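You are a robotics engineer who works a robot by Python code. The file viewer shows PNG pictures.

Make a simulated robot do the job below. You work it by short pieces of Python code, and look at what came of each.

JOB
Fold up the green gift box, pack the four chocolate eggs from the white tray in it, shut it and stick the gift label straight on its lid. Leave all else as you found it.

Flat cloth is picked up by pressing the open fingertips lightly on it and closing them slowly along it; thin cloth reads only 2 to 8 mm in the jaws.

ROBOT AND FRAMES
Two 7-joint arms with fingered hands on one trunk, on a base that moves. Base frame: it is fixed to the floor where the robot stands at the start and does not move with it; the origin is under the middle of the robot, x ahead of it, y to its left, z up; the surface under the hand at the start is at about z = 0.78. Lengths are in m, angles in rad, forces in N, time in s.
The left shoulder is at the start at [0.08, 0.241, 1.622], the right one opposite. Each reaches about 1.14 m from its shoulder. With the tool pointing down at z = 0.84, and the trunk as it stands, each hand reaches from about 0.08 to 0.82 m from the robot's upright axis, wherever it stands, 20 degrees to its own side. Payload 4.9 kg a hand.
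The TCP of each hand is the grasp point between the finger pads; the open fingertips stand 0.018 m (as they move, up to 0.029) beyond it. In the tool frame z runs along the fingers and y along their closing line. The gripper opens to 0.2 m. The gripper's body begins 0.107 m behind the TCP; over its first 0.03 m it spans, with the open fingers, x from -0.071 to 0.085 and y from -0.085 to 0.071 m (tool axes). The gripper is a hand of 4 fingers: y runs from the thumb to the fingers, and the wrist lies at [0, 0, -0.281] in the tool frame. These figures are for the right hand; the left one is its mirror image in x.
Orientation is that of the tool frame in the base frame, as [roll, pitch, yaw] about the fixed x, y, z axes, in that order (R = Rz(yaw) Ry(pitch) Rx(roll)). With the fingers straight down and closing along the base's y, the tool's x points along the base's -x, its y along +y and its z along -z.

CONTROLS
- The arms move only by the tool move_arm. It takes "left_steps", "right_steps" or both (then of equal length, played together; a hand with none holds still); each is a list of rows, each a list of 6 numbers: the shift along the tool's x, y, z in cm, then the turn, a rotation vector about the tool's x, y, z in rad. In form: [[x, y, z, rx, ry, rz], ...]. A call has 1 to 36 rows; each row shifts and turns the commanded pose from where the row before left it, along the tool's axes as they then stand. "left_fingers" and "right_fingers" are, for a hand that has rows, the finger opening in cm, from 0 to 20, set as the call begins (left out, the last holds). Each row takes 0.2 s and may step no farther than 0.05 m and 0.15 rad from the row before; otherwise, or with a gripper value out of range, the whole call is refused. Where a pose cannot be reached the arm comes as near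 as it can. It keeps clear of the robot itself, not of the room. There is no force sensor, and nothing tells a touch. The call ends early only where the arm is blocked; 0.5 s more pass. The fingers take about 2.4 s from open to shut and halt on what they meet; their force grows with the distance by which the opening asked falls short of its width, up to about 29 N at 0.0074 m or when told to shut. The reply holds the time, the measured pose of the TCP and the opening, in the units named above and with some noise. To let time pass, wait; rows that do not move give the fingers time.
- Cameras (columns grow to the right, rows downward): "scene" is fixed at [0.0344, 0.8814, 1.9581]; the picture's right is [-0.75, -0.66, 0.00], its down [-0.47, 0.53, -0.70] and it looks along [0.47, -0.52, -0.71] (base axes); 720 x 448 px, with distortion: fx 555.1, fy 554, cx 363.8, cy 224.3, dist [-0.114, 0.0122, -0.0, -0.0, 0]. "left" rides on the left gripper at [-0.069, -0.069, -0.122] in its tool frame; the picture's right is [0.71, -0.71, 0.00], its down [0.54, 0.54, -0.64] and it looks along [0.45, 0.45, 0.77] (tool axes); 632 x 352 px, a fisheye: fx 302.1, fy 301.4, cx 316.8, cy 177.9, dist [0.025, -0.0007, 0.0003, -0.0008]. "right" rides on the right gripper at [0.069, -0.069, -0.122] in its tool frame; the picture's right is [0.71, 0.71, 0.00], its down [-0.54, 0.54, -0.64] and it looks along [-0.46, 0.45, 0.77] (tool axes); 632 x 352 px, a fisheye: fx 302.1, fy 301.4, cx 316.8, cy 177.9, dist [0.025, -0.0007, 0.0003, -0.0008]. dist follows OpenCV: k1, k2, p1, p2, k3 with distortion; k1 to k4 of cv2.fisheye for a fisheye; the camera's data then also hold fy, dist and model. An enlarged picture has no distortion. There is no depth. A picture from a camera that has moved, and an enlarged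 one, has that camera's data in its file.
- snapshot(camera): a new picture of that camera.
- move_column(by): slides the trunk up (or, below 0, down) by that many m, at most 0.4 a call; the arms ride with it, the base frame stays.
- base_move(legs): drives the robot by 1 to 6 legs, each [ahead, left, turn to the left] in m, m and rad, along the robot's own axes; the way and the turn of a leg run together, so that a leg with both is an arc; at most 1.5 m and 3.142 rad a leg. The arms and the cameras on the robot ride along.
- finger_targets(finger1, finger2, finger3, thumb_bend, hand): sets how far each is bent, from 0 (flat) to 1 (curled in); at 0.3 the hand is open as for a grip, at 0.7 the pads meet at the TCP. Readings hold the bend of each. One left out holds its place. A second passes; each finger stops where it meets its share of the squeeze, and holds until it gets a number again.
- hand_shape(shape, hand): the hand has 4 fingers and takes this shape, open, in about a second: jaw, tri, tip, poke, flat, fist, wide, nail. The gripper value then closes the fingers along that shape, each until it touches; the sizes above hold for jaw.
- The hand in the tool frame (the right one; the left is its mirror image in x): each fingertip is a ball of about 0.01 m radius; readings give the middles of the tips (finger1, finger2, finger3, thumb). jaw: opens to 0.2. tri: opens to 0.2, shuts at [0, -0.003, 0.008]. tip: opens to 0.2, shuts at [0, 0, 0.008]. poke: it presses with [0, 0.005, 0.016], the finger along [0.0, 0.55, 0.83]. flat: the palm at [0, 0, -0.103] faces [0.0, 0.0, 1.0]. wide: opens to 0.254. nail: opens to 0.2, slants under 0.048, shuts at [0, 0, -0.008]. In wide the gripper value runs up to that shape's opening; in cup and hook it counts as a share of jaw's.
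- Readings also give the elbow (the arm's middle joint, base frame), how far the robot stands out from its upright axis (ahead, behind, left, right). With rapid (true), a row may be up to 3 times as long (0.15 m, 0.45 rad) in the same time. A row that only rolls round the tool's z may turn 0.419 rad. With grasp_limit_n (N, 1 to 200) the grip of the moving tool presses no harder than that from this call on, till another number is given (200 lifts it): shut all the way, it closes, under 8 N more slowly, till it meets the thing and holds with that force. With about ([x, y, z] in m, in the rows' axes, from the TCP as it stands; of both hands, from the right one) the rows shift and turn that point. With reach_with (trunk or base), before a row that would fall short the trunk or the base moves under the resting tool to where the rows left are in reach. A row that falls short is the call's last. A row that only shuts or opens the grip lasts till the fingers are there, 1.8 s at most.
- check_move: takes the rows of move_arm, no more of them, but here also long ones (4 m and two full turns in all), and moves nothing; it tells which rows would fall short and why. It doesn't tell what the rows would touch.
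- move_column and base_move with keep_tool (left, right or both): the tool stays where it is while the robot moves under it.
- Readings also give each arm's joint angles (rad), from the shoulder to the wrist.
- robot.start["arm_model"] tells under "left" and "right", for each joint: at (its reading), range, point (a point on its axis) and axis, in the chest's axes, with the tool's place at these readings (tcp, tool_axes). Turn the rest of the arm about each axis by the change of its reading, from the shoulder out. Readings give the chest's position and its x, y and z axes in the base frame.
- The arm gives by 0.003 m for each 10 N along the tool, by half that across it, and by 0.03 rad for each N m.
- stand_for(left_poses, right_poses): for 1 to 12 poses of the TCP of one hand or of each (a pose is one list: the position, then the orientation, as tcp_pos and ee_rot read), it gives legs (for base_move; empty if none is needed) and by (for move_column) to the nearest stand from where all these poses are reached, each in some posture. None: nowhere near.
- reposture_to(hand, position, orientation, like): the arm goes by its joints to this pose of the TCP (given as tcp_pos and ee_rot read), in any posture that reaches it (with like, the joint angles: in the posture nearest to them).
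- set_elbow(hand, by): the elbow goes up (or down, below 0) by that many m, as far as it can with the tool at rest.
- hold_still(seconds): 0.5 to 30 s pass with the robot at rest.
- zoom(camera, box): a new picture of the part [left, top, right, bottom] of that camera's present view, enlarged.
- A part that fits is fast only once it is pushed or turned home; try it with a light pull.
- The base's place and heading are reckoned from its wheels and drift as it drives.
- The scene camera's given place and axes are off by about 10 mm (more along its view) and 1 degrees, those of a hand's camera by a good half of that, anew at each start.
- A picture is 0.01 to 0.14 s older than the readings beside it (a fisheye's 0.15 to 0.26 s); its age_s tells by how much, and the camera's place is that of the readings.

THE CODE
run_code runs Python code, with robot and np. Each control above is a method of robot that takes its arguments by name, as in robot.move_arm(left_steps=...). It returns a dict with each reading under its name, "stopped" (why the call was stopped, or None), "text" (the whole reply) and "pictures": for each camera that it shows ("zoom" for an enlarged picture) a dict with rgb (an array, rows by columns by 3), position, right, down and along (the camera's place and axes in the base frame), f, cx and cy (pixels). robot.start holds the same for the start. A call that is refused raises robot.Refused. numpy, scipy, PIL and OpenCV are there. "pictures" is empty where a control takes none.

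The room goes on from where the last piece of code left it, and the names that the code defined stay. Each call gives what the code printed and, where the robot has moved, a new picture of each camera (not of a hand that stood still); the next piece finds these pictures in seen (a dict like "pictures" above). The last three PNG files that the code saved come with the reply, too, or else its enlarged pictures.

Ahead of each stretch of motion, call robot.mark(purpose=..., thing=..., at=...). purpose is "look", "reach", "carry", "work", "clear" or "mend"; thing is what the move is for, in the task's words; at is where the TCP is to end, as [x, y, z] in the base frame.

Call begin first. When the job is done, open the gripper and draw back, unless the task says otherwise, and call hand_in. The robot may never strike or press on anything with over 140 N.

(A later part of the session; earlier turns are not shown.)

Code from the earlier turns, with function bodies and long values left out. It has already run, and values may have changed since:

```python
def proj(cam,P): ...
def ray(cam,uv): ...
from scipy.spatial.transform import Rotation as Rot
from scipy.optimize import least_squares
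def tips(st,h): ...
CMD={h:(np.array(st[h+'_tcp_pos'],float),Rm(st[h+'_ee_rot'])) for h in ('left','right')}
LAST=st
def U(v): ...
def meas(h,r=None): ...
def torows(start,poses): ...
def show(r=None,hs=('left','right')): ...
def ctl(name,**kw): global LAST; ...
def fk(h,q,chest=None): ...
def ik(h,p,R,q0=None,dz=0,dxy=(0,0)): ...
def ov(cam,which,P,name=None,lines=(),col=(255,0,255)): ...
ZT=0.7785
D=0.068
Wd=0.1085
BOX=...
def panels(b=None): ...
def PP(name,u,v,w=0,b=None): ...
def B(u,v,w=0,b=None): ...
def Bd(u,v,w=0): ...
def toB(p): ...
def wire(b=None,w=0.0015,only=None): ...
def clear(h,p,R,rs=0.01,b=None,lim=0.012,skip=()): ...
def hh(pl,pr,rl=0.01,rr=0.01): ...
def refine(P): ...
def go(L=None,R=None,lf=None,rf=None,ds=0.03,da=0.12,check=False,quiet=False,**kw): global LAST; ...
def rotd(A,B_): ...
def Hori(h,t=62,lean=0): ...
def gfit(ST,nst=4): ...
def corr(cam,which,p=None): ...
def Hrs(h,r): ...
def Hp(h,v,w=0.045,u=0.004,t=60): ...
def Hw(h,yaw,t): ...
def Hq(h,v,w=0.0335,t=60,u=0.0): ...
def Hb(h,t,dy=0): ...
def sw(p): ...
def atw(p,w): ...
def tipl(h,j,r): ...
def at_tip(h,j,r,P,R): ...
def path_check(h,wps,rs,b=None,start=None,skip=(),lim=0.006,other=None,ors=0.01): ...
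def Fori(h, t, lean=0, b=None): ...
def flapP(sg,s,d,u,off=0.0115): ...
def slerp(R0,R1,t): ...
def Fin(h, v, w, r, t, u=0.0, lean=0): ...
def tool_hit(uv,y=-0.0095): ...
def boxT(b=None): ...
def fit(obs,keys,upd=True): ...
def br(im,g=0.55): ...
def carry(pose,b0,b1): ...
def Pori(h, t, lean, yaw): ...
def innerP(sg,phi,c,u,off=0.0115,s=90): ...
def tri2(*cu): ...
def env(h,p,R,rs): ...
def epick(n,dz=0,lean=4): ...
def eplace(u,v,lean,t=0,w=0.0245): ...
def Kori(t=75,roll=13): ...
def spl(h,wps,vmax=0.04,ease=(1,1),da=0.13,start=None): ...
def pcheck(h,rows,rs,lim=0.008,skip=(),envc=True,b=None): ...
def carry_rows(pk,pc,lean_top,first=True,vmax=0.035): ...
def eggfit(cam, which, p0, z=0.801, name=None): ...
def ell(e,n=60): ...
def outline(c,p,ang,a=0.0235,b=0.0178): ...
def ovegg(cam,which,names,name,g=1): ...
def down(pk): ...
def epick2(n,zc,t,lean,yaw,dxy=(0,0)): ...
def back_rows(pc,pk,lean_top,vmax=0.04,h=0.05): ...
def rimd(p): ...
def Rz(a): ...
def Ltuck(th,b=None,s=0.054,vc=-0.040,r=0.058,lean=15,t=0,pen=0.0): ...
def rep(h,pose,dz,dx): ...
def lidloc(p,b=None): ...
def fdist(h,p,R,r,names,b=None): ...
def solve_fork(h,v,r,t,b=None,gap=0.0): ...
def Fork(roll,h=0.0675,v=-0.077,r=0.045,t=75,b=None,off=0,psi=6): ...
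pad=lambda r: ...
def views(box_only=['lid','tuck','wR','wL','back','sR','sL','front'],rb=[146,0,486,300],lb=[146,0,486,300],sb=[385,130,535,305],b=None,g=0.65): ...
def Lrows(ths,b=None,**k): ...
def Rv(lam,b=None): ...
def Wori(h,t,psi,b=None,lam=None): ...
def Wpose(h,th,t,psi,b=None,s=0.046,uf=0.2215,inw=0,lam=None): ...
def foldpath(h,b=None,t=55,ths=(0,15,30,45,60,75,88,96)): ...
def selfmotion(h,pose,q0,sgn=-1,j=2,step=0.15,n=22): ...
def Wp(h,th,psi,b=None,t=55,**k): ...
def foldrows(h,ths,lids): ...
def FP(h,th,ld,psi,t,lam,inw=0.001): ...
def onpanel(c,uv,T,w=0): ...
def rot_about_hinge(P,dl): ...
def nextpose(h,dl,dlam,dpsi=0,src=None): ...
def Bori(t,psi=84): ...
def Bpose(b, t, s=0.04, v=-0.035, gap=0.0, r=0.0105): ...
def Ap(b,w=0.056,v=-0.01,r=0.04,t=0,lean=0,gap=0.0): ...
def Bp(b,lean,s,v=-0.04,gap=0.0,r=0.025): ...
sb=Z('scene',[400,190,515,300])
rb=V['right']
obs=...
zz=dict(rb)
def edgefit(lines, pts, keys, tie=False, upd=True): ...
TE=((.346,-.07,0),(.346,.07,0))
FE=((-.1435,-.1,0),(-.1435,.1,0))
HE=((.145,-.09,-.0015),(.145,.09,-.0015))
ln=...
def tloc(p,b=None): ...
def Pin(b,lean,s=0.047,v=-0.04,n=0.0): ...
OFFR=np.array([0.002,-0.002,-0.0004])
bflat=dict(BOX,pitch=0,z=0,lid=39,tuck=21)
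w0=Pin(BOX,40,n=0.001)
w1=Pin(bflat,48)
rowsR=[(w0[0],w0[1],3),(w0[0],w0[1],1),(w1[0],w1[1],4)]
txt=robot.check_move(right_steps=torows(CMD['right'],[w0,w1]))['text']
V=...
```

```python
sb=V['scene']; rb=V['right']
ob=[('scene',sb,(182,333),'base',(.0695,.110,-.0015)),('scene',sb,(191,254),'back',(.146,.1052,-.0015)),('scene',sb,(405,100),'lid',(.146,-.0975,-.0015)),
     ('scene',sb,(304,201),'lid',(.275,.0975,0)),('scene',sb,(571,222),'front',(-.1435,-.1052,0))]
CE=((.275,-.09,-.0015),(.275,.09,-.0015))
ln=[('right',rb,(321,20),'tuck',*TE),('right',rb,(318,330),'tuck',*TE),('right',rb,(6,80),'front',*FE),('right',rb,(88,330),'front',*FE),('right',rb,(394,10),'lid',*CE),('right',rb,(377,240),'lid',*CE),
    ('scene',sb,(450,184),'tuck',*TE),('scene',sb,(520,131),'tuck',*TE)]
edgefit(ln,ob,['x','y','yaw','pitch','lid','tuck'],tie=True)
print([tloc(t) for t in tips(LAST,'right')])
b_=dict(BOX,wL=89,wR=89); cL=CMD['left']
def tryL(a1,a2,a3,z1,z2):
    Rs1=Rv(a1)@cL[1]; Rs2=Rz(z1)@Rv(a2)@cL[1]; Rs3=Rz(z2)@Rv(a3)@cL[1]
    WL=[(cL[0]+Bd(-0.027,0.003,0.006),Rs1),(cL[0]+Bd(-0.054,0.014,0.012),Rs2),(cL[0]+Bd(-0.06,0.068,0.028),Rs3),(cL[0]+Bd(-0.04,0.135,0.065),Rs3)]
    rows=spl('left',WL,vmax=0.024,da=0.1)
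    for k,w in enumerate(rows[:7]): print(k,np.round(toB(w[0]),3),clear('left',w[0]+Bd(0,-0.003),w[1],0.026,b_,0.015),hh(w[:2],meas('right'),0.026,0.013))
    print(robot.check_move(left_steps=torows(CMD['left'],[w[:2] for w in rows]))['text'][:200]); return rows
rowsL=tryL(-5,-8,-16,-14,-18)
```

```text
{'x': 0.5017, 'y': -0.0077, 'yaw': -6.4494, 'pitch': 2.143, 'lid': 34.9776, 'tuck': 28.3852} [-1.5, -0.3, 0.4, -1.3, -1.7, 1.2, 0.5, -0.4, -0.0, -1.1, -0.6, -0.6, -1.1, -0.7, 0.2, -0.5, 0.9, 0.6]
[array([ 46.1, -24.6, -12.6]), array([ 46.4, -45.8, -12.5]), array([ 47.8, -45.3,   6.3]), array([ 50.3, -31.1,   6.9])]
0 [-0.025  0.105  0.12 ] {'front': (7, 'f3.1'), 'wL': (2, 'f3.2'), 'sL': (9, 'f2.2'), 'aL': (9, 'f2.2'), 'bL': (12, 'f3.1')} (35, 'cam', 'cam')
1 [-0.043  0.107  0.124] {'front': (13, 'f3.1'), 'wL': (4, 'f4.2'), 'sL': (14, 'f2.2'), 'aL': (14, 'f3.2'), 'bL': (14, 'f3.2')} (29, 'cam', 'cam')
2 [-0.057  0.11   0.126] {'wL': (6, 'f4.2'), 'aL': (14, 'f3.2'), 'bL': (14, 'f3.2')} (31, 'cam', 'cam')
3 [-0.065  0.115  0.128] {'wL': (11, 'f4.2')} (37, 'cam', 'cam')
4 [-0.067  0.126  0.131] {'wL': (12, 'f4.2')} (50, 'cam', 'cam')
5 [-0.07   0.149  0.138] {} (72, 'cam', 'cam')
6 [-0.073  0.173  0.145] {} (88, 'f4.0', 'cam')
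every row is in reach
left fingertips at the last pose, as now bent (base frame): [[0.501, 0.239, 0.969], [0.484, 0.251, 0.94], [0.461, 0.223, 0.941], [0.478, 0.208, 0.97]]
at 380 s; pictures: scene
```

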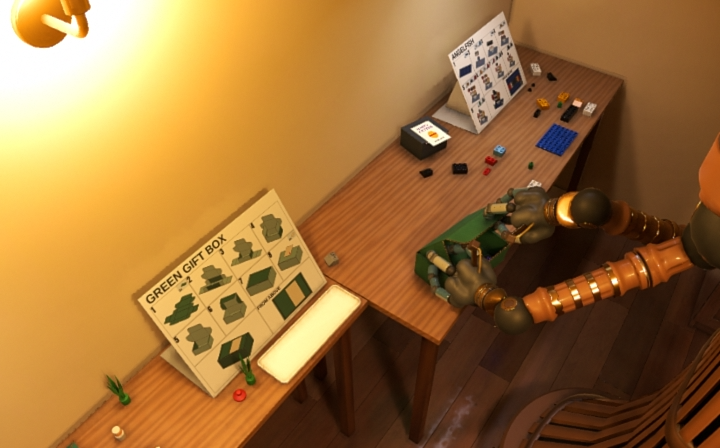

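```python
robot.mark(purpose='clear',thing='left wing of the gift box lid',at=rowsL[-1][0].round(3).tolist())
r=go(L=rowsL)
V=views(rb=[166,0,466,300],lb=[266,0,596,330],g=0.55,sb=[400,190,515,305])
qA=np.array(LAST['left_joint angles']); ch=np.array(LAST['chest position'])
bA=dict(BOX,pitch=0,z=0)
wA=Ap(bA,v=-0.025,gap=0.0); print(toB(wA[0]),wA[0])
P2=B(0.15,0.10,0.16); R2=Fori('left',8,3); qB,e1,e2,el=ik('left',P2,R2,[-0.1,0.45,-0.1,1.4,0.2,-1.8,1.1]); print(P2,np.round(qB,2),round(e1,4),np.round(el,2))
for f in np.linspace(0,1,9):
    a,Rr,pts=fk('left',qA*(1-f)+qB*f,ch); print('   ',np.round(a,3),np.round(Rr[:,2],2),np.round(pts[3],2),env('left',a,Rr,0.03)[:2],hh((a,Rr),CMD['right'],0.03,0.013)[0],clear('left',a,Rr,0.03,None,0.07))
```

```text
left tcp [0.476  0.2339 0.9617] err mm [-0.3 -1.3  1.3] rot err [ 0.005 -0.    -0.004] w 0.0328 q [-1.356, 0.548, 2.22, 2.1, 0.541, -1.778, 0.845]
   tips [[-0.0258, 0.0009, 0.0078], [0.0006, 0.0258, 0.0081], [0.0254, -0.0009, 0.008], [-0.0001, -0.027, 0.0089]]
t 382.9 stopped None
[ 0.11924451 -0.025       0.064     ] [ 0.61733393 -0.04595087  0.8425    ]
[0.66193548 0.07480344 0.9385    ] [-0.1   0.56 -0.14  1.31  0.21 -1.8   0.95] 0.0 [0.26 0.21 1.13]
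    [0.472 0.236 0.963] [ 0.63 -0.53 -0.57] [0.06 0.04 1.1 ] ('card', 299) 132 {}
    [0.541 0.186 0.994] [ 0.58 -0.61 -0.54] [0.1  0.05 1.1 ] ('card', 265) 133 {}
    [0.596 0.14  1.026] [ 0.52 -0.66 -0.54] [0.14 0.06 1.11] ('card', 248) 150 {}
    [0.637 0.099 1.051] [ 0.44 -0.69 -0.58] [0.17 0.08 1.12] ('card', 258) 160 {}
    [0.665 0.065 1.063] [ 0.36 -0.67 -0.65] [0.2  0.1  1.12] ('card', 1000) 173 {}
    [0.68  0.042 1.057] [ 0.28 -0.61 -0.74] [0.22 0.12 1.13] ('card', 1000) 179 {}
    [0.684 0.034 1.033] [ 0.2  -0.5  -0.84] [0.24 0.15 1.13] ('card', 1000) 176 {}
    [0.678 0.044 0.992] [ 0.12 -0.34 -0.93] [0.25 0.18 1.13] ('card', 1000) 163 {}
    [0.662 0.075 0.939] [ 0.04 -0.14 -0.99] [0.26 0.21 1.13] ('card', 1000) 152 {}
at 383 s; pictures: scene, left, a.png, b.png, c.png
```

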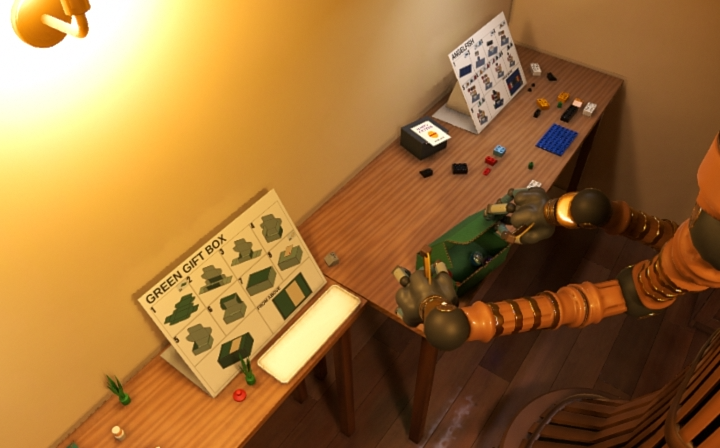

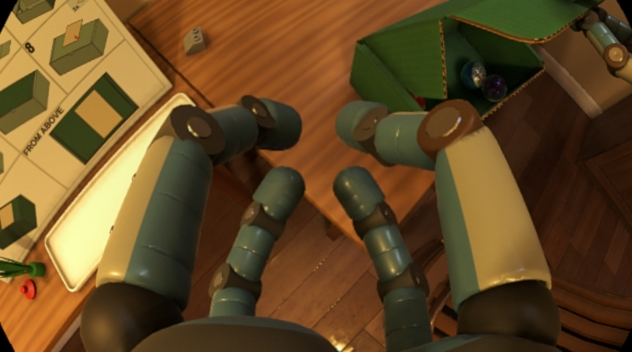

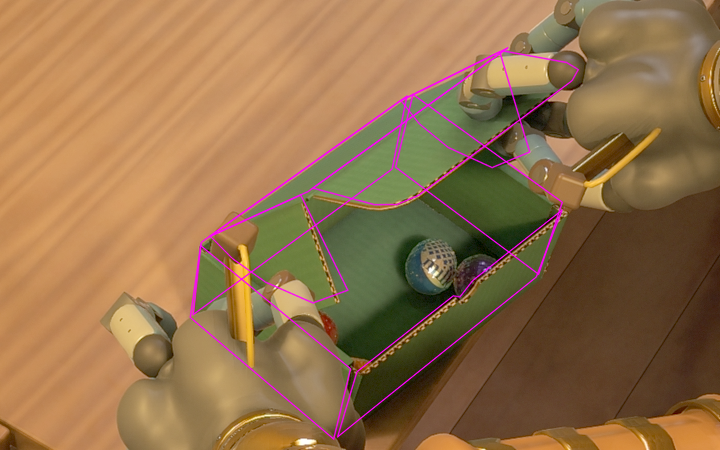

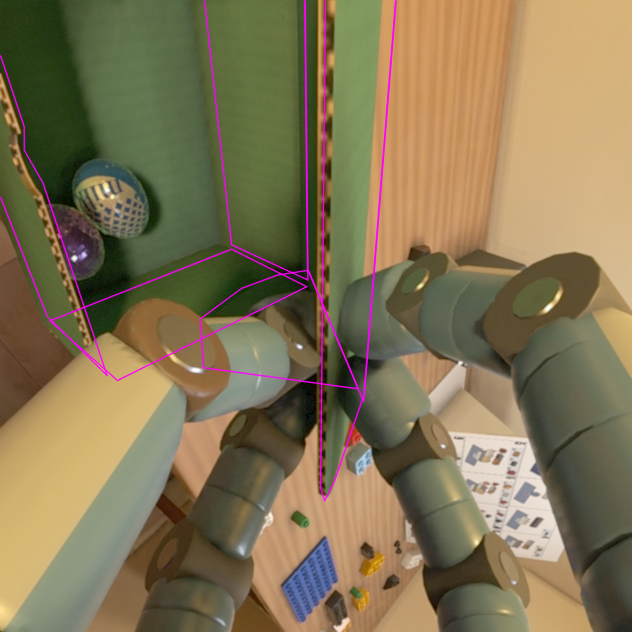

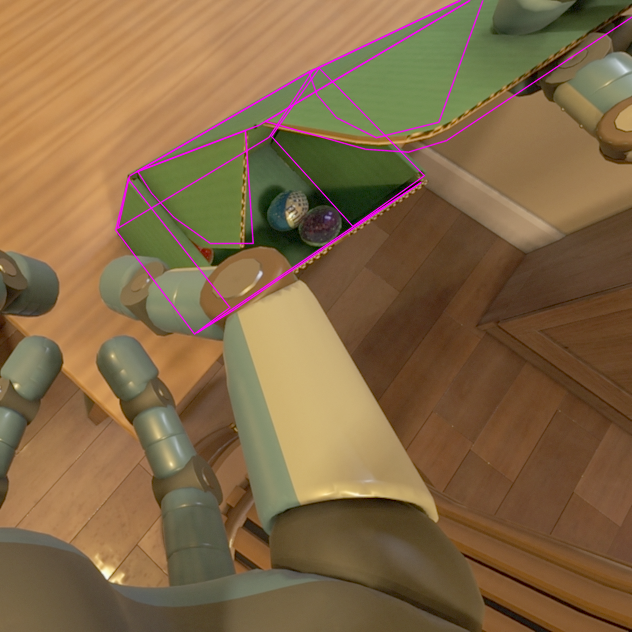

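```python
robot.mark(purpose='reach',thing='back of the green gift box',at=wA[0].round(3).tolist())
rpy=Rot.from_matrix(R2).as_euler('xyz')
r=ctl('reposture_to',hand='left',position=P2.round(4).tolist(),orientation=rpy.round(4).tolist(),like=qB.round(3).tolist())
CMD['left']=(P2,R2); show(); print(LAST['left_elbow'])
V=views(rb=[166,0,466,300],lb=[66,0,396,300],g=0.55,sb=[400,190,515,305])
```

```text
left tcp [0.6624 0.0738 0.9381] err mm [ 0.5 -1.  -0.4] rot err [-0.006  0.    -0.002] w 0.0328 q [-0.091, 0.546, -0.147, 1.344, 0.22, -1.81, 0.946]
   tips [[-0.0258, 0.0009, 0.0078], [0.0006, 0.0258, 0.0081], [0.0254, -0.0009, 0.008], [-0.0001, -0.027, 0.0089]]
right tcp [ 0.4388 -0.0376  0.9909] err mm [-3.2  2.9  1.3] rot err [-0.002  0.002  0.004] w 0.0082 q [-0.764, -0.227, 0.005, 2.227, -0.614, -1.412, 1.564]
   tips [[0.0182, 0.0008, 0.0051], [0.0023, 0.0166, 0.0054], [-0.0099, 0.0028, 0.0082], [-0.0001, -0.0064, 0.0064]]
t 388.9 stopped None
[0.2535, 0.2093, 1.1286]
at 389 s; pictures: scene, left, a.png, b.png, c.png
```

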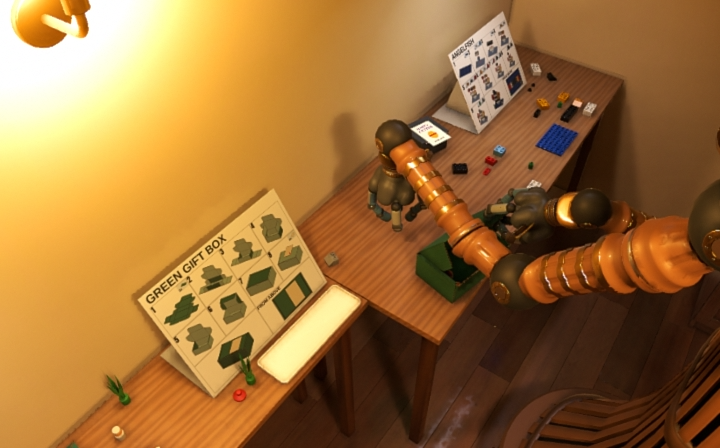

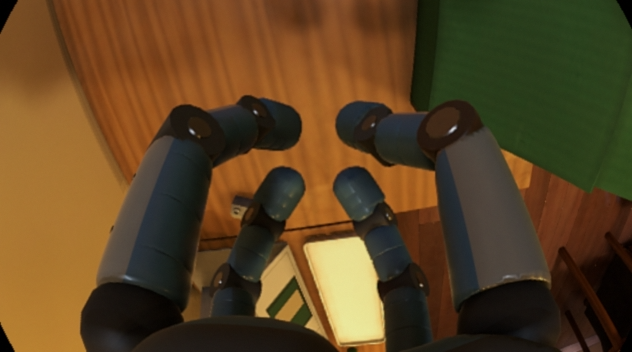

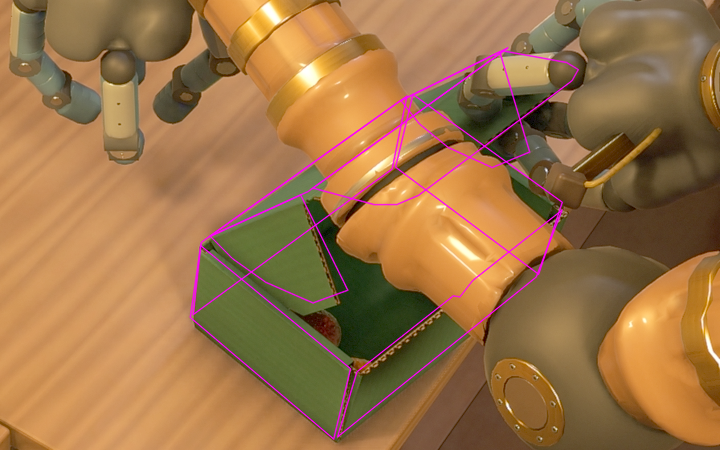

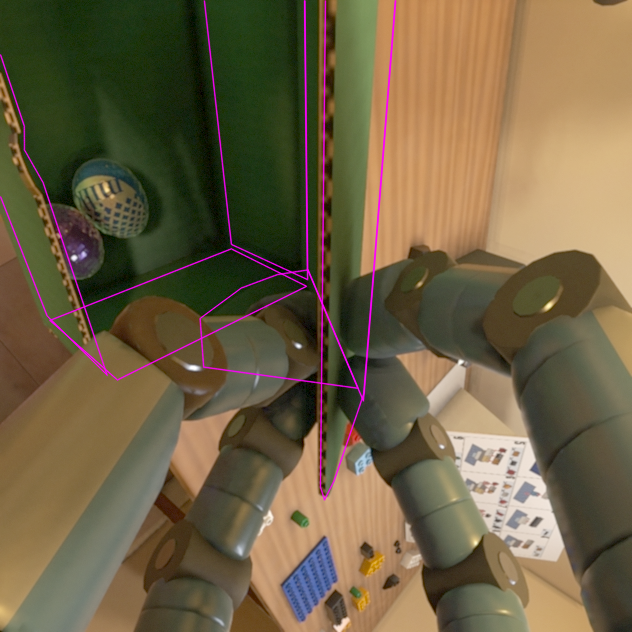

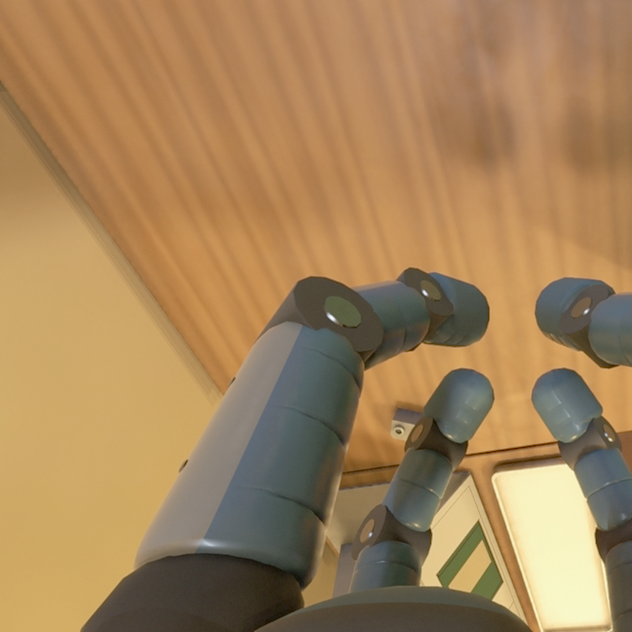

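```python
sb=V['scene']; rb=V['right']; sl=seen['left']
ob=[('scene',sb,(191,319),'base',(.0695,.110,-.0015)),('scene',sb,(200,243),'back',(.146,.1052,-.0015)),('scene',sb,(336,439),'base',(-.0695,.110,-.0015)),
     ('scene',sb,(306,197),'lid',(.275,.0975,0)),('scene',sb,(566,213),'front',(-.1435,-.1052,0))]
ln=[('right',rb,(329,20),'tuck',*TE),('right',rb,(324,330),'tuck',*TE),('right',rb,(4,80),'front',*FE),('right',rb,(84,330),'front',*FE),('right',rb,(379,10),'lid',*CE),('right',rb,(368,240),'lid',*CE),
    ('left',sl,(439,10),'lid',*HE),('left',sl,(428,100),'lid',*HE),('left',sl,(418,10),'base',(.0695,-.1,-.0015),(.0695,.1,-.0015)),('left',sl,(412,100),'base',(.0695,-.1,-.0015),(.0695,.1,-.0015))]
edgefit(ln,ob,['x','y','yaw','pitch','lid','tuck','front','back'],tie=True)
print([tloc(t) for t in tips(LAST,'right')])
bG=dict(BOX,x=0.530,y=-0.006,yaw=0,pitch=0,z=0,lid=BOX['lid']+2)
def Ap(b,w=0.056,v=-0.02,r=0.04,t=15,gap=0.0):
    def mk(x):
        R=Rz(x[1])@Fori('left',t,0,b); return (B(x[0],v,w,b)-R@[0,0,0.008],R)
    def f(x):
        d=fdist('left',*mk(x),r,['back','lid'],b); return [(d[2][0]-gap)*1000,(d[3][0]-gap)*1000]
    s=least_squares(f,[0.12,0],x_scale=[0.001,1]); return mk(s.x)
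wA=Ap(bG); print(wA[0],clear('left',wA[0],wA[1],0.04,bG,0.02))
rowsL=spl('left',[(wA[0]+[0.018,0.03,0.045],slerp(R2,wA[1],0.7)),(wA[0]+[0.008,0.003,0.008],wA[1]),wA],vmax=0.025)
for w in rowsL: print(np.round(w[0],3),clear('left',w[0],w[1],0.04,None,0.03))
print(robot.check_move(left_steps=torows(CMD['left'],[w[:2] for w in rowsL]))['text'][:300])
```

```text
{'x': 0.4937, 'y': -0.0062, 'yaw': -7.6685, 'pitch': -2.1023, 'lid': 39.9878, 'tuck': 23.8595, 'front': 87.0521, 'back': 87.7766} [0.6, 3.2, -0.5, 0.2, 1.2, 2.6, -0.3, -0.1, 0.8, -0.9, 0.4, -0.4, 0.1, -0.1, 1.0, -1.3, -0.3, 0.0, 0.3, 4.2]
[array([ 48.5, -25.8, -12.1]), array([ 47.8, -48.2, -12.2]), array([ 48.8, -47.3,   6.3]), array([ 50.8, -33.9,   5.8])]
[ 0.6506916  -0.02393444  0.84222741] {'back': (0, 'f4.1'), 'lid': (0, 'f4.1')}
[0.664 0.064 0.933] {}
[0.667 0.043 0.919] {}
[0.669 0.024 0.904] {}
[0.669 0.007 0.888] {}
[ 0.666 -0.009  0.869] {}
[ 0.658 -0.021  0.85 ] {}
[ 0.651 -0.024  0.842] {'back': (26, 'f3.0'), 'lid': (26, 'f3.0')}
every row is in reach
left fingertips at the last pose, as now bent (base frame): [[0.668, -0.045, 0.839], [0.67, -0.01, 0.83], [0.633, -0.007, 0.83], [0.63, -0.044, 0.839]]
at 389 s; pictures: scene
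```

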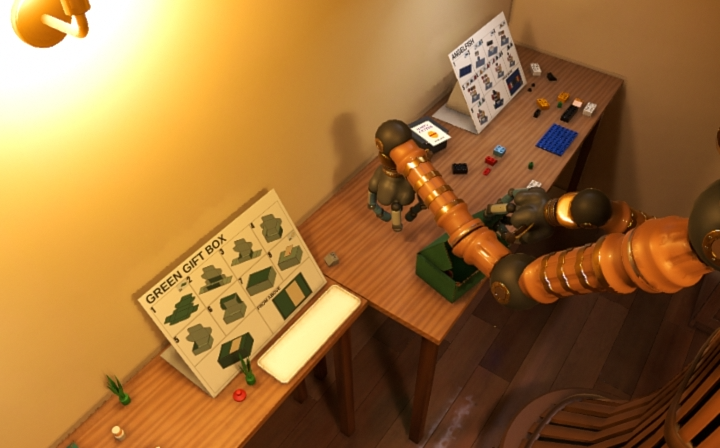

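```python
BOX.update(pitch=0,z=0)
edgefit(ln,ob,['x','y','yaw','lid','tuck','front','back'])
print([tloc(t) for t in tips(LAST,'right')])
b0=dict(BOX); bG=dict(BOX,x=0.530,y=-0.006,yaw=0,lid=BOX['lid']+2)
wA=Ap(bG)
rowsL=spl('left',[(wA[0]+[0.018,0.03,0.045],slerp(R2,wA[1],0.7)),(wA[0]+[0.008,0.003,0.008],wA[1]),wA],vmax=0.025)
# where the commanded pose of the right hand sits on the flap now
Pc=CMD['right'][0]+CMD['right'][1]@[0,0,0.008]-OFFR; sv_=tloc(Pc)/1000; print(sv_)
def bmix(f,**k): 
    b=dict(b0); [b.__setitem__(q,b0[q]*(1-f)+bG[q]*f) for q in ('x','y','yaw','lid')]; b.update(k); return b
seq=[(0,30,51),(0.02,38,55),(0.15,44,58),(0.4,47,60),(0.65,49,61),(0.88,51,62),(1,54,64),(1.03,60,67),(1.03,66,69),(1.03,70,70)]
rowsR=[(*Pin(bmix(f,tuck=th),lean,sv_[0],sv_[1],sv_[2]),1) for f,th,lean in seq]
print([np.round(w[0]*1000).tolist() for w in [CMD['right']]+rowsR])
n=max(len(rowsL)+3,len(rowsR)+3); rowsR2=[(CMD['right'][0],CMD['right'][1],1)]*3+rowsR
print([hh(a,b_,0.04,0.013)[0] for a,b_ in zip(pad(rowsL),pad(rowsR2))])
print(robot.check_move(left_steps=torows(CMD['left'],pad(rowsL)),right_steps=torows(CMD['right'],pad(rowsR2)))['text'][:300])
```

```text
{'x': 0.4938, 'y': -0.0073, 'yaw': -7.4772, 'lid': 40.0733, 'tuck': 23.8529, 'front': 90.2901, 'back': 85.6343} [1.0, 3.0, -0.1, -0.1, 1.5, 4.1, 0.2, -0.3, -0.2, 0.1, 0.3, -0.3, -0.1, 0.0, 1.0, -1.2, -0.1, 0.0, 0.5, 4.1]
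[array([ 48.8, -24.6, -12. ]), array([ 48.2, -47. , -12.2]), array([ 49.2, -46.1,   6.4]), array([ 51.1, -32.7,   5.8])]
[ 0.0469 -0.0378  0.0017]
[[442.0, -40.0, 990.0], [440.0, -40.0, 985.0], [438.0, -40.0, 978.0], [442.0, -41.0, 972.0], [450.0, -42.0, 968.0], [459.0, -44.0, 966.0], [468.0, -45.0, 963.0], [472.0, -46.0, 960.0], [474.0, -46.0, 954.0], [475.0, -46.0, 949.0], [476.0, -46.0, 946.0]]
[146, 146, 146, 150, 151, 139, 123, 115, 107, 103, 102, 102, 101]
every row is in reach
left fingertips at the last pose, as now bent (base frame): [[0.671, -0.044, 0.839], [0.673, -0.01, 0.83], [0.636, -0.007, 0.83], [0.633, -0.043, 0.839]]
right fingertips at the last pose, as now bent (base frame): [[0.483, -0.033, 0.957], [0.483, -0.055, 0.957], [0.479, -0.054
at 389 s; pictures: scene
```

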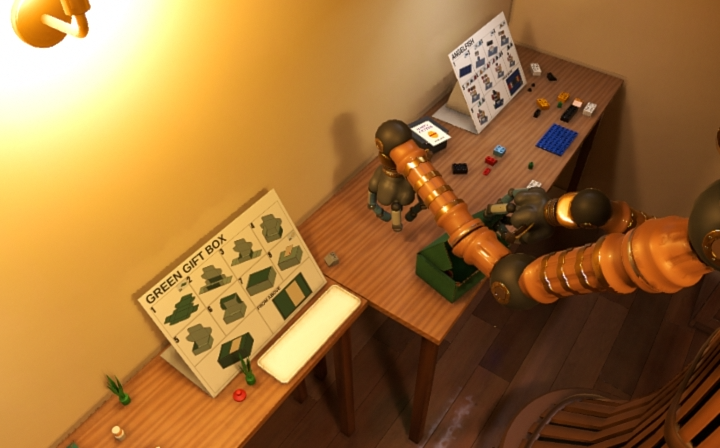

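```python
bG['lid']=b0['lid']+3.5
rowsR=[(*Pin(bmix(f,tuck=th),lean,sv_[0],sv_[1],sv_[2]),1) for f,th,lean in seq]
robot.mark(purpose='work',thing='tuck flap of the gift box lid',at=rowsR[-1][0].round(3).tolist())
r=go(L=rowsL,R=[(CMD['right'][0],CMD['right'][1],3)]+rowsR[:7],lf=6.0)
BOX.update(bG); BOX['tuck']=54
V=views(rb=[136,0,466,330],lb=[266,0,596,330],g=0.55,sb=[390,180,510,305])
```

```text
left tcp [ 0.6527 -0.0244  0.8407] err mm [-0.8 -0.5 -1.5] rot err [ 0.002 -0.001 -0.012] w 0.0605 q [-0.223, 0.586, -0.106, 1.025, 0.312, -1.546, 1.019]
   tips [[-0.0404, -0.0004, 0.0081], [-0.0004, 0.0401, 0.0084], [0.0367, 0.0029, 0.0068], [0.0, -0.0403, 0.0076]]
right tcp [ 0.4626 -0.0451  0.9603] err mm [-7.2  0.7  4. ] rot err [-0.005 -0.014  0.001] w 0.0082 q [-0.791, -0.361, 0.038, 2.089, -0.857, -0.948, 1.766]
   tips [[0.0195, 0.0054, 0.0035], [0.005, 0.0198, 0.005], [-0.0096, 0.0046, 0.0079], [0.0003, -0.0058, 0.0082]]
t 391.5 stopped None
at 392 s; pictures: scene, right, left, a.png, b.png, c.png
```

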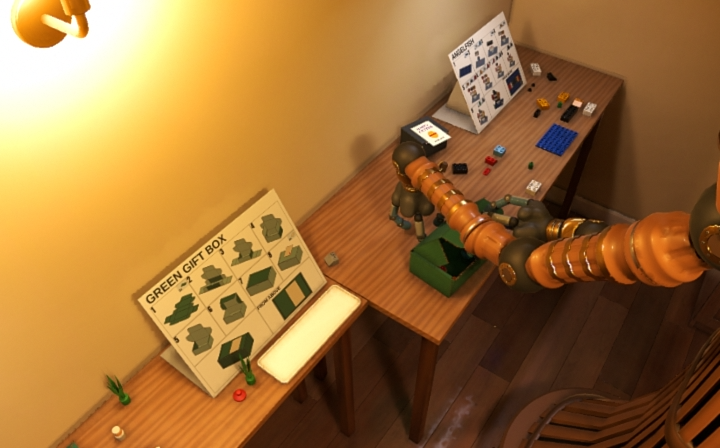

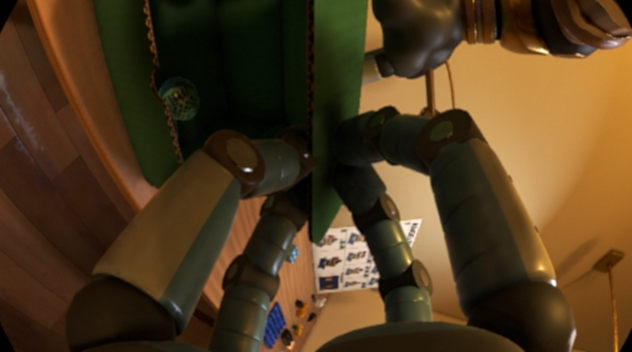

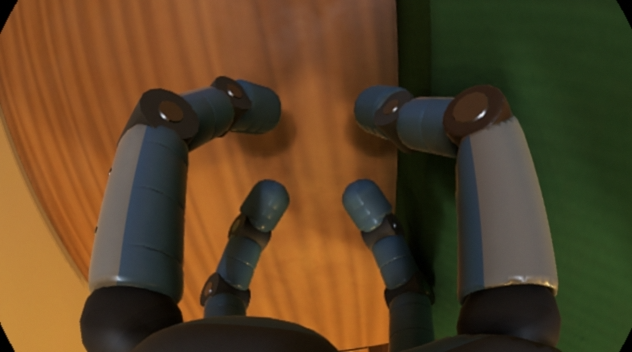

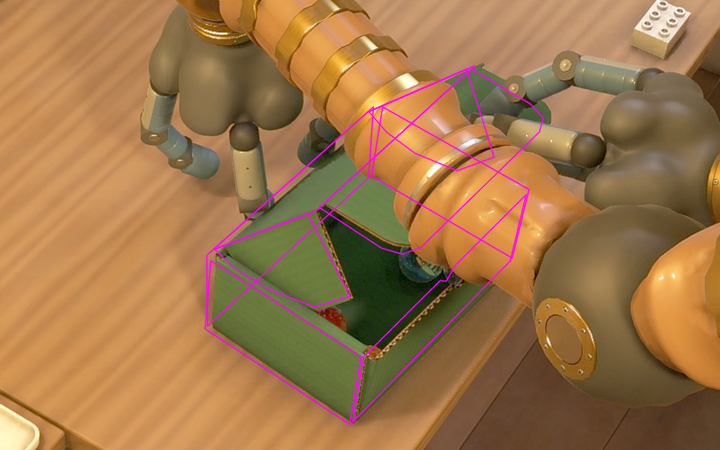

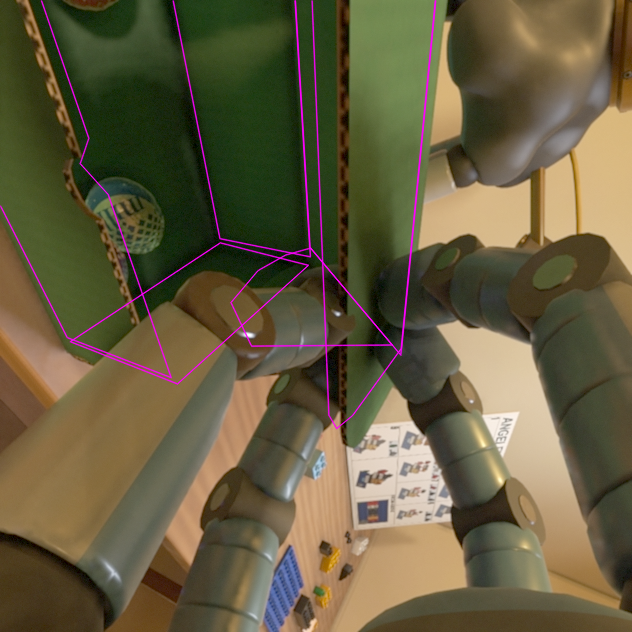

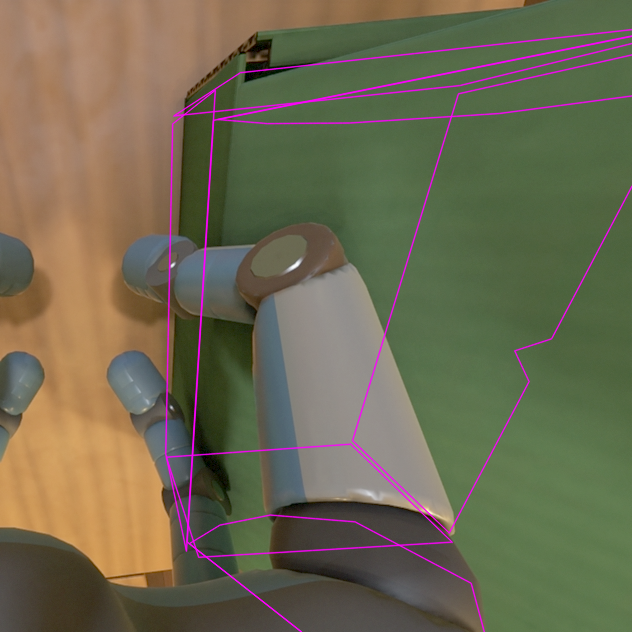

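```python
sb=V['scene']; rb=V['right']; lb=V['left']
BB=((.0695,-.1,-.0015),(.0695,.1,-.0015)); FB=((-.0695,-.1,-.0015),(-.0695,.1,-.0015))
ob=[('scene',sb,(210,329),'base',(.0695,.110,-.0015)),('scene',sb,(216,251),'back',(.146,.1052,-.0015)),('scene',sb,(355,423),'base',(-.0695,.110,-.0015)),
     ('scene',sb,(322,207),'lid',(.275,.0975,0)),('scene',sb,(372,358),'front',(-.1435,.1052,0)),('scene',sb,(483,65),'lid',(.275,-.0975,-.0015)),
     ('left',lb,(256,36),'back',(.146,-.1052,0)),('left',lb,(185,100),'base',(.0695,-.1052,-.0015)),('right',rb,(68,352),'base',(-.0695,-.1085,-.0015))]
ln=[('right',rb,(343,20),'tuck',*TE),('right',rb,(343,330),'tuck',*TE),('right',rb,(30,20),'front',*FE),('right',rb,(132,315),'front',*FE),('right',rb,(446,10),'lid',*CE),('right',rb,(420,235),'lid',*CE),
    ('left',lb,(234,110),'lid',*HE),('left',lb,(222,235),'lid',*HE),('left',lb,(173,380),'base',*BB)]
edgefit(ln,ob,['x','y','yaw','lid','tuck','front','back'])
print([tloc(t) for t in tips(LAST,'right')]); print({k:round(v[0]*1000,1) for k,v in fdist('left',*meas('left'),0.04,['back','lid']).items()})
for z_,w,n in ((sb,'scene','a.png'),(rb,'right','b.png')):
    zz=dict(z_); zz['rgb']=br(z_['rgb'],0.55); ov(zz,w,[],n,wire(BOX,0,['lid','tuck','back','sL','sR','front']))
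```

```text
{'x': 0.5259, 'y': -0.0135, 'yaw': -1.4928, 'lid': 40.1138, 'tuck': 51.3329, 'front': 88.1405, 'back': 87.2912} [0.1, -2.6, 0.2, -1.2, 0.4, 0.5, 0.2, -1.8, 0.3, -1.4, 1.2, -2.5, -2.0, 3.9, -1.2, 0.3, -6.6, 3.5, 0.2, -0.2, -0.0, -0.2, -0.4, -0.6, -1.6, -1.2, 3.1]
[array([ 45. , -22.9, -13.5]), array([ 43.1, -43.3, -13. ]), array([ 49. , -43.2,   7.5]), array([ 49.3, -28.8,   8. ])]
{0: np.float64(70.3), 1: np.float64(74.0), 2: np.float64(3.5), 3: np.float64(5.5)}
at 392 s; pictures: a.png, b.png
```

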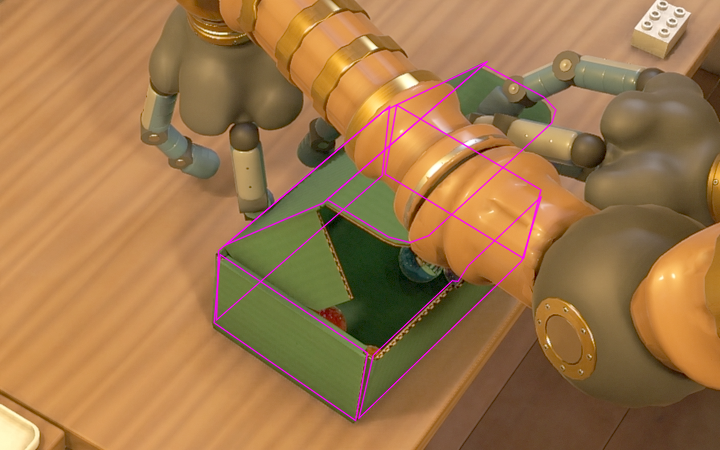

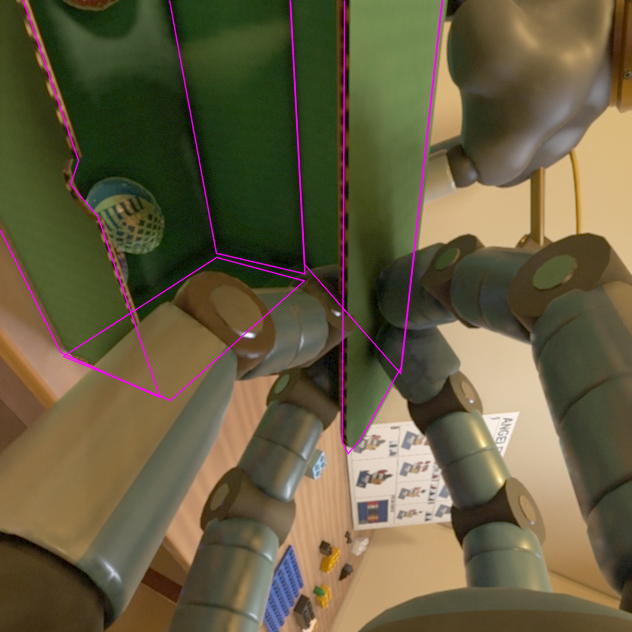

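```python
pm,Rm_=meas('right'); Pm=pm+Rm_@[0,0,0.008]; svm=tloc(Pm)/1000; print(svm)
dev=CMD['right'][0]-pm; print(dev)
def Pin2(b,lean,loc,dev):
    R=Fori('right',0,lean,b); return (PP('tuck',0.275+loc[0],loc[1],loc[2],b)-R@[0,0,0.008]+dev,R)
L0=BOX['lid']
rowsR=[(*Pin2(dict(BOX,tuck=th,lid=L0+dl),lean,svm,dev*k),1) for th,dl,lean,k in ((56,0.3,66,1.02),(63,0.8,69,1.06),(69,1.3,72,1.1),(72,1.5,73,1.12))]
print([np.round(w[0]*1000).tolist() for w in [CMD['right']]+rowsR])
txt=robot.check_move(right_steps=torows(CMD['right'],[w[:2] for w in rowsR]))['text']; print(txt[:100])
if 'every row is in reach' in txt:
    r=go(R=rowsR); show(LAST,('left',))
    BOX.update(tuck=72,lid=L0+1.5)
    V=views(rb=[136,0,466,330],lb=[266,0,596,330],g=0.55,sb=[390,180,510,305])
```

```text
[ 0.0478 -0.0331  0.0043]
[ 0.00716238 -0.0007     -0.00400618]
[[470.0, -46.0, 956.0], [470.0, -46.0, 952.0], [470.0, -46.0, 944.0], [471.0, -46.0, 938.0], [472.0, -46.0, 935.0]]
every row is in reach
right fingertips at the last pose, as now bent (base frame): [[0.479, -0.035, 
right tcp [ 0.4654 -0.0438  0.9451] err mm [-6.9  2.  10.2] rot err [-0.008 -0.04   0.004] w 0.0092 q [-0.777, -0.37, -0.005, 1.937, -1.229, -0.836, 2.115]
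   tips [[0.0207, 0.0085, 0.0041], [0.0071, 0.0214, 0.0051], [-0.0096, 0.0046, 0.0079], [-0.0004, -0.0074, 0.0084]]
t 392.9 stopped None
left tcp [ 0.6522 -0.0252  0.841 ] err mm [-1.3 -1.3 -1.2] rot err [-0.002 -0.001 -0.02 ] w 0.0605 q [-0.222, 0.59, -0.106, 1.016, 0.314, -1.543, 1.011]
   tips [[-0.0404, -0.0004, 0.0081], [-0.0004, 0.0401, 0.0084], [0.0392, 0.0001, 0.0078], [0.0, -0.0403, 0.0076]]
t 392.9 stopped None
at 393 s; pictures: scene, right, a.png, b.png, c.png
```

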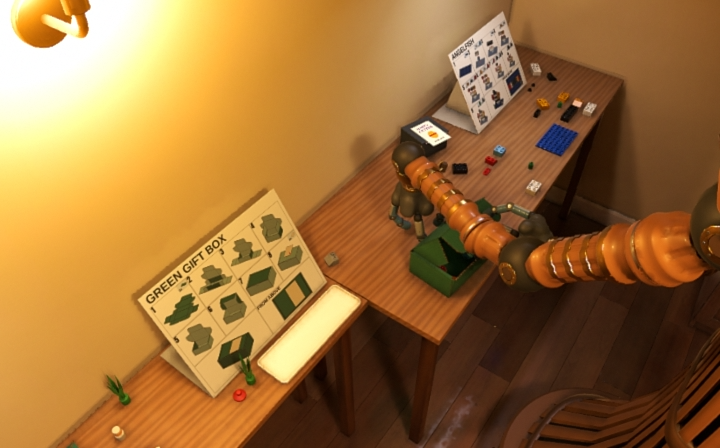

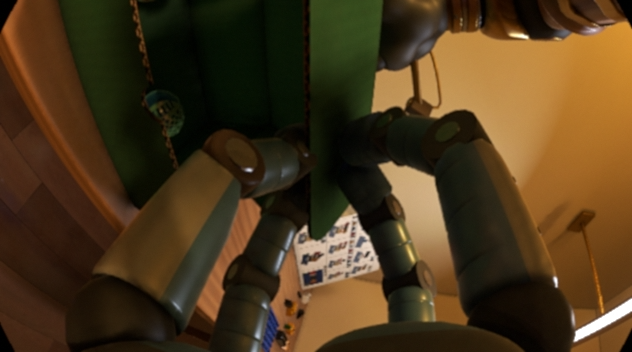

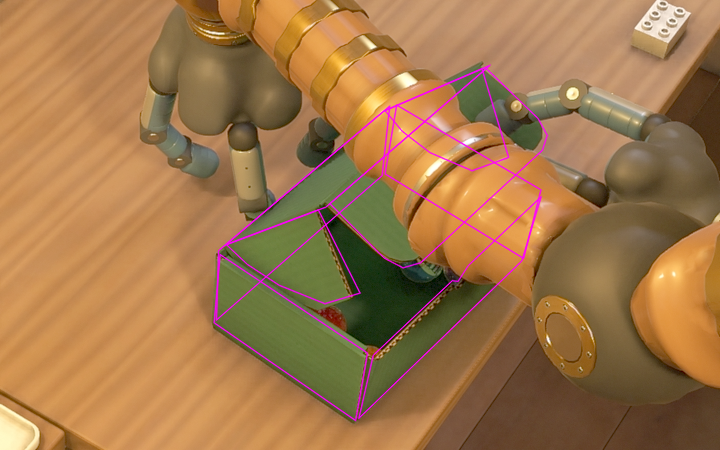

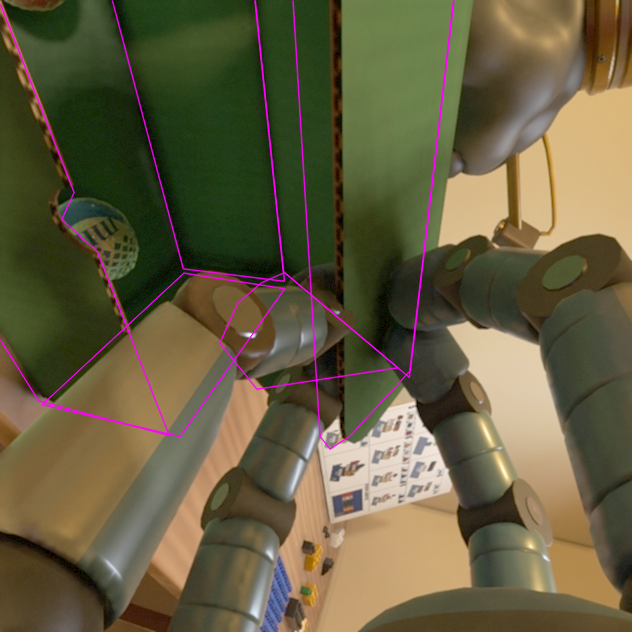

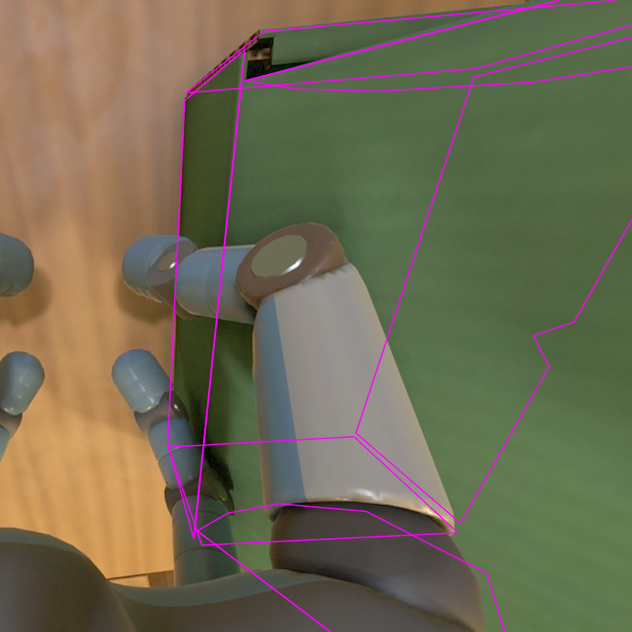

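```python
sb=V['scene']; rb=V['right']
ln=[('right',rb,(338,20),'tuck',*TE),('right',rb,(341,330),'tuck',*TE),('right',rb,(473,10),'lid',*CE),('right',rb,(437,235),'lid',*CE)]
edgefit(ln,[('scene',sb,(320,206),'lid',(.275,.0975,0)),('scene',sb,(481,64),'lid',(.275,-.0975,-.0015))],['lid','tuck'])
T=tips(LAST,'right'); print([tloc(t) for t in T]); M0=tloc(0.5*(T[0]+T[1]))/1000; print(M0)
rB=0.033
def Push(b,lean,s,Ft=1.0,v=None,r=None,pen=0.0015,M=None):
    r=r or rB; v=M0[1] if v is None else v
    R=Fori('right',0,lean,b); Tt=panels(b)['tuck'][0]; P=PP('tuck',0.275+s,v,-0.0115+pen,b)
    M=0.21+0.0028*(b['tuck']-66) if M is None else M
    F=-Tt[:3,2]*M/s-Tt[:3,0]*Ft; z=R[:,2]; d=0.00235*(F-(F@z)*z)+0.0003*F
    p=P-R@(0.5*(tipl('right',0,r)+tipl('right',1,r)))
    return (p-d+np.array([0.002,-0.002,0]),R),(p,R)
L0=BOX['lid']; th0=BOX['tuck']
def sroll(th,ld,lean): return M0[0]-0.0095*np.deg2rad((th-th0)+(ld-L0)+(71-lean))
plan=[(th0+1,L0,71,0.5,0.018),(th0+3,L0,69,0.5,0.025),(th0+6,L0+0.3,66,0.5,0.031),(th0+10,L0+0.6,62,0.5,rB),(th0+16,L0+1,57,0.5,rB),(th0+23,L0+2,53,1,rB),(th0+29,L0+3,50,1.5,rB),(100,L0+5,48,2,rB),(102,L0+7,47,2,rB),
      (104,L0+12,46,2.5,rB),(105,L0+17,45,2.5,rB),(105,L0+22,45,2.5,rB),(104,L0+26,45,2.5,rB),(102,L0+29,45,2.5,rB)]
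rowsR=[]
for th,ld,lean,Ft,r_ in plan:
    b_=dict(BOX,tuck=th,lid=ld); s=sroll(th,ld,lean); c_,a_=Push(b_,lean,s,Ft,r=r_); rowsR.append((c_[0],c_[1],1))
    print(round(th),round(ld+BOX['back']),round(s,3),np.round(c_[0]*1000),np.round((c_[0]-a_[0])*1000),'tip',np.round(toB(PP('tuck',.346,0,-0.0015,b_))*1000)[[0,2]],clear('right',a_[0],a_[1],r_,b_,0.012,('tuck',)))
print(np.round(CMD['right'][0]*1000), 'front top',np.round(toB(PP('front',-.1435,0,0.0015))*1000))
print(robot.check_move(right_steps=torows(CMD['right'],[w[:2] for w in rowsR]))['text'][:100])
```

```text
{'lid': 39.2919, 'tuck': 69.9051} [0.4, -2.3, 1.4, -3.0, -0.1, 0.1, -1.8, -0.1]
[array([ 42. , -23.1, -15.2]), array([ 41.3, -41.8, -14.4]), array([ 51.2, -42. ,   7.3]), array([ 51.9, -27. ,   9.4])]
[ 0.0417 -0.0325 -0.0148]
71 127 0.042 [463. -46. 937.] [ -1.  -2. -12.] tip [-74. 163.] {}
73 127 0.041 [461. -46. 932.] [ -1.  -2. -12.] tip [-73. 161.] {}
76 127 0.04 [460. -46. 927.] [ -2.  -2. -11.] tip [-72. 156.] {}
80 127 0.038 [459. -46. 925.] [ -2.  -2. -10.] tip [-71. 151.] {}
86 128 0.037 [460. -46. 925.] [-1. -2. -9.] tip [-68. 144.] {}
93 129 0.035 [462. -46. 923.] [-0. -2. -7.] tip [-64. 134.] {}
99 130 0.033 [464. -46. 921.] [ 1. -2. -5.] tip [-59. 126.] {}
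100 132 0.032 [462. -46. 919.] [ 2. -2. -5.] tip [-60. 121.] {}
102 134 0.031 [462. -46. 917.] [ 3. -2. -3.] tip [-59. 115.] {}
104 139 0.03 [460. -46. 909.] [ 5. -2. -1.] tip [-60. 102.] {}
105 144 0.029 [458. -46. 902.] [ 8. -2.  2.] tip [-60.  90.] {}
105 149 0.028 [456. -46. 894.] [11. -2.  4.] tip [-61.  78.] {'front': (10, 'f3.2')}
104 153 0.027 [454. -46. 887.] [12. -2.  5.] tip [-62.  70.] {'front': (10, 'f3.2'), 'lid': (12, 'f1.1')}
102 156 0.027 [452. -46. 881.] [12. -2.  5.] tip [-63.  63.] {'lid': (11, 'f1.1')}
[472. -46. 935.] front top [-69.  -0.  77.]
every row is in reach
right fingertips at the last pose, as now bent (base frame): [[0.467, -0.036,
at 393 s; pictures: scene
```

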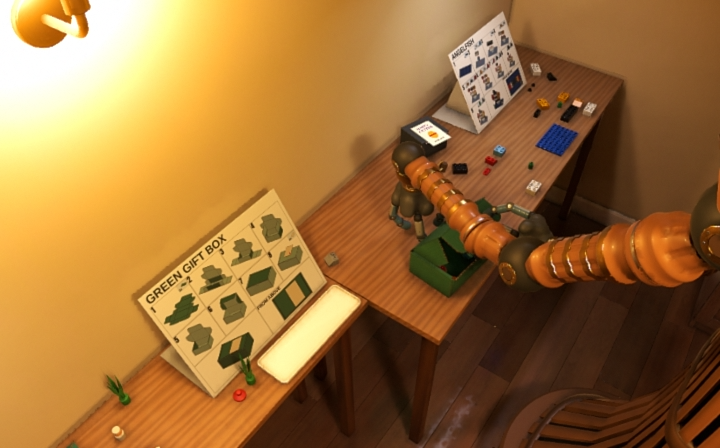

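```python
rB=0.037
def mkrows(plan,ex=np.zeros(3),verbose=True):
    out=[]
    for th,ld,lean,Ft,r_ in plan:
        b_=dict(BOX,tuck=th,lid=ld); s=sroll(th,ld,lean); c_,a_=Push(b_,lean,s,Ft,r=r_); out.append((c_[0]+ex,c_[1],1))
        if verbose: print(round(th),round(ld+BOX['back']),round(s,3),np.round((c_[0]+ex)*1000),np.round((c_[0]+ex-a_[0])*1000),'tip',np.round(toB(PP('tuck',.346,0,-0.0015,b_))*1000)[[0,2]],clear('right',a_[0],a_[1],r_,b_,0.012))
    return out
plan=[(th0+1,L0,72,0.5,0.019),(th0+2,L0,71,0.5,0.027),(th0+4,L0+0.3,69,0.5,0.034),(th0+8,L0+0.6,66,0.5,rB),(th0+14,L0+1,62,0.5,rB),(th0+20,L0+2,58,1,rB),(th0+24,L0+3,56,1,rB)]
rowsR=mkrows(plan,np.array([0.004,0,0]))
r=go(R=rowsR,rf=5.4,grasp_limit_n=27); show(LAST,('left',))
BOX.update(tuck=th0+24,lid=L0+3)
V=views(rb=[116,0,446,330],lb=None,g=0.55,sb=[390,180,510,305])
```

```text
71 127 0.042 [467. -46. 936.] [  3.  -2. -12.] tip [-74. 163.] {'tuck': (-5, 'f3.1')}
72 127 0.041 [465. -46. 930.] [  3.  -2. -12.] tip [-74. 162.] {'tuck': (-2, 'f1.2')}
74 127 0.041 [463. -46. 925.] [  3.  -2. -12.] tip [-73. 159.] {'tuck': (-3, 'f1.2')}
78 127 0.039 [462. -46. 921.] [  2.  -2. -11.] tip [-72. 153.] {'tuck': (-3, 'f2.2')}
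84 128 0.038 [463. -46. 920.] [  3.  -2. -10.] tip [-69. 146.] {'tuck': (-3, 'f1.2')}
90 129 0.036 [463. -46. 917.] [ 3. -2. -9.] tip [-66. 137.] {'tuck': (-2, 'f2.2')}
94 130 0.035 [464. -46. 916.] [ 4. -2. -7.] tip [-64. 131.] {'tuck': (-2, 'f1.2')}
right tcp [ 0.4604 -0.0449  0.9169] err mm [-3.6  1.3  0.8] rot err [-0.001  0.002  0.013] w 0.0524 q [-0.757, -0.326, 0.037, 2.047, -0.703, -1.021, 1.679]
   tips [[0.0345, 0.0007, 0.0075], [-0.0006, 0.0368, 0.0077], [-0.0359, -0.0001, 0.0083], [0.0006, -0.0369, 0.0085]]
t 394.9 stopped None
left tcp [ 0.6511 -0.0249  0.8403] err mm [-2.4 -1.  -1.9] rot err [ 0.002  0.001 -0.003] w 0.0602 q [-0.225, 0.578, -0.105, 1.038, 0.309, -1.548, 1.033]
   tips [[-0.0404, -0.0004, 0.0081], [-0.0004, 0.0401, 0.0084], [0.0392, 0.0001, 0.0078], [0.0, -0.0403, 0.0076]]
t 394.9 stopped None
at 395 s; pictures: scene, right, a.png, b.png
```

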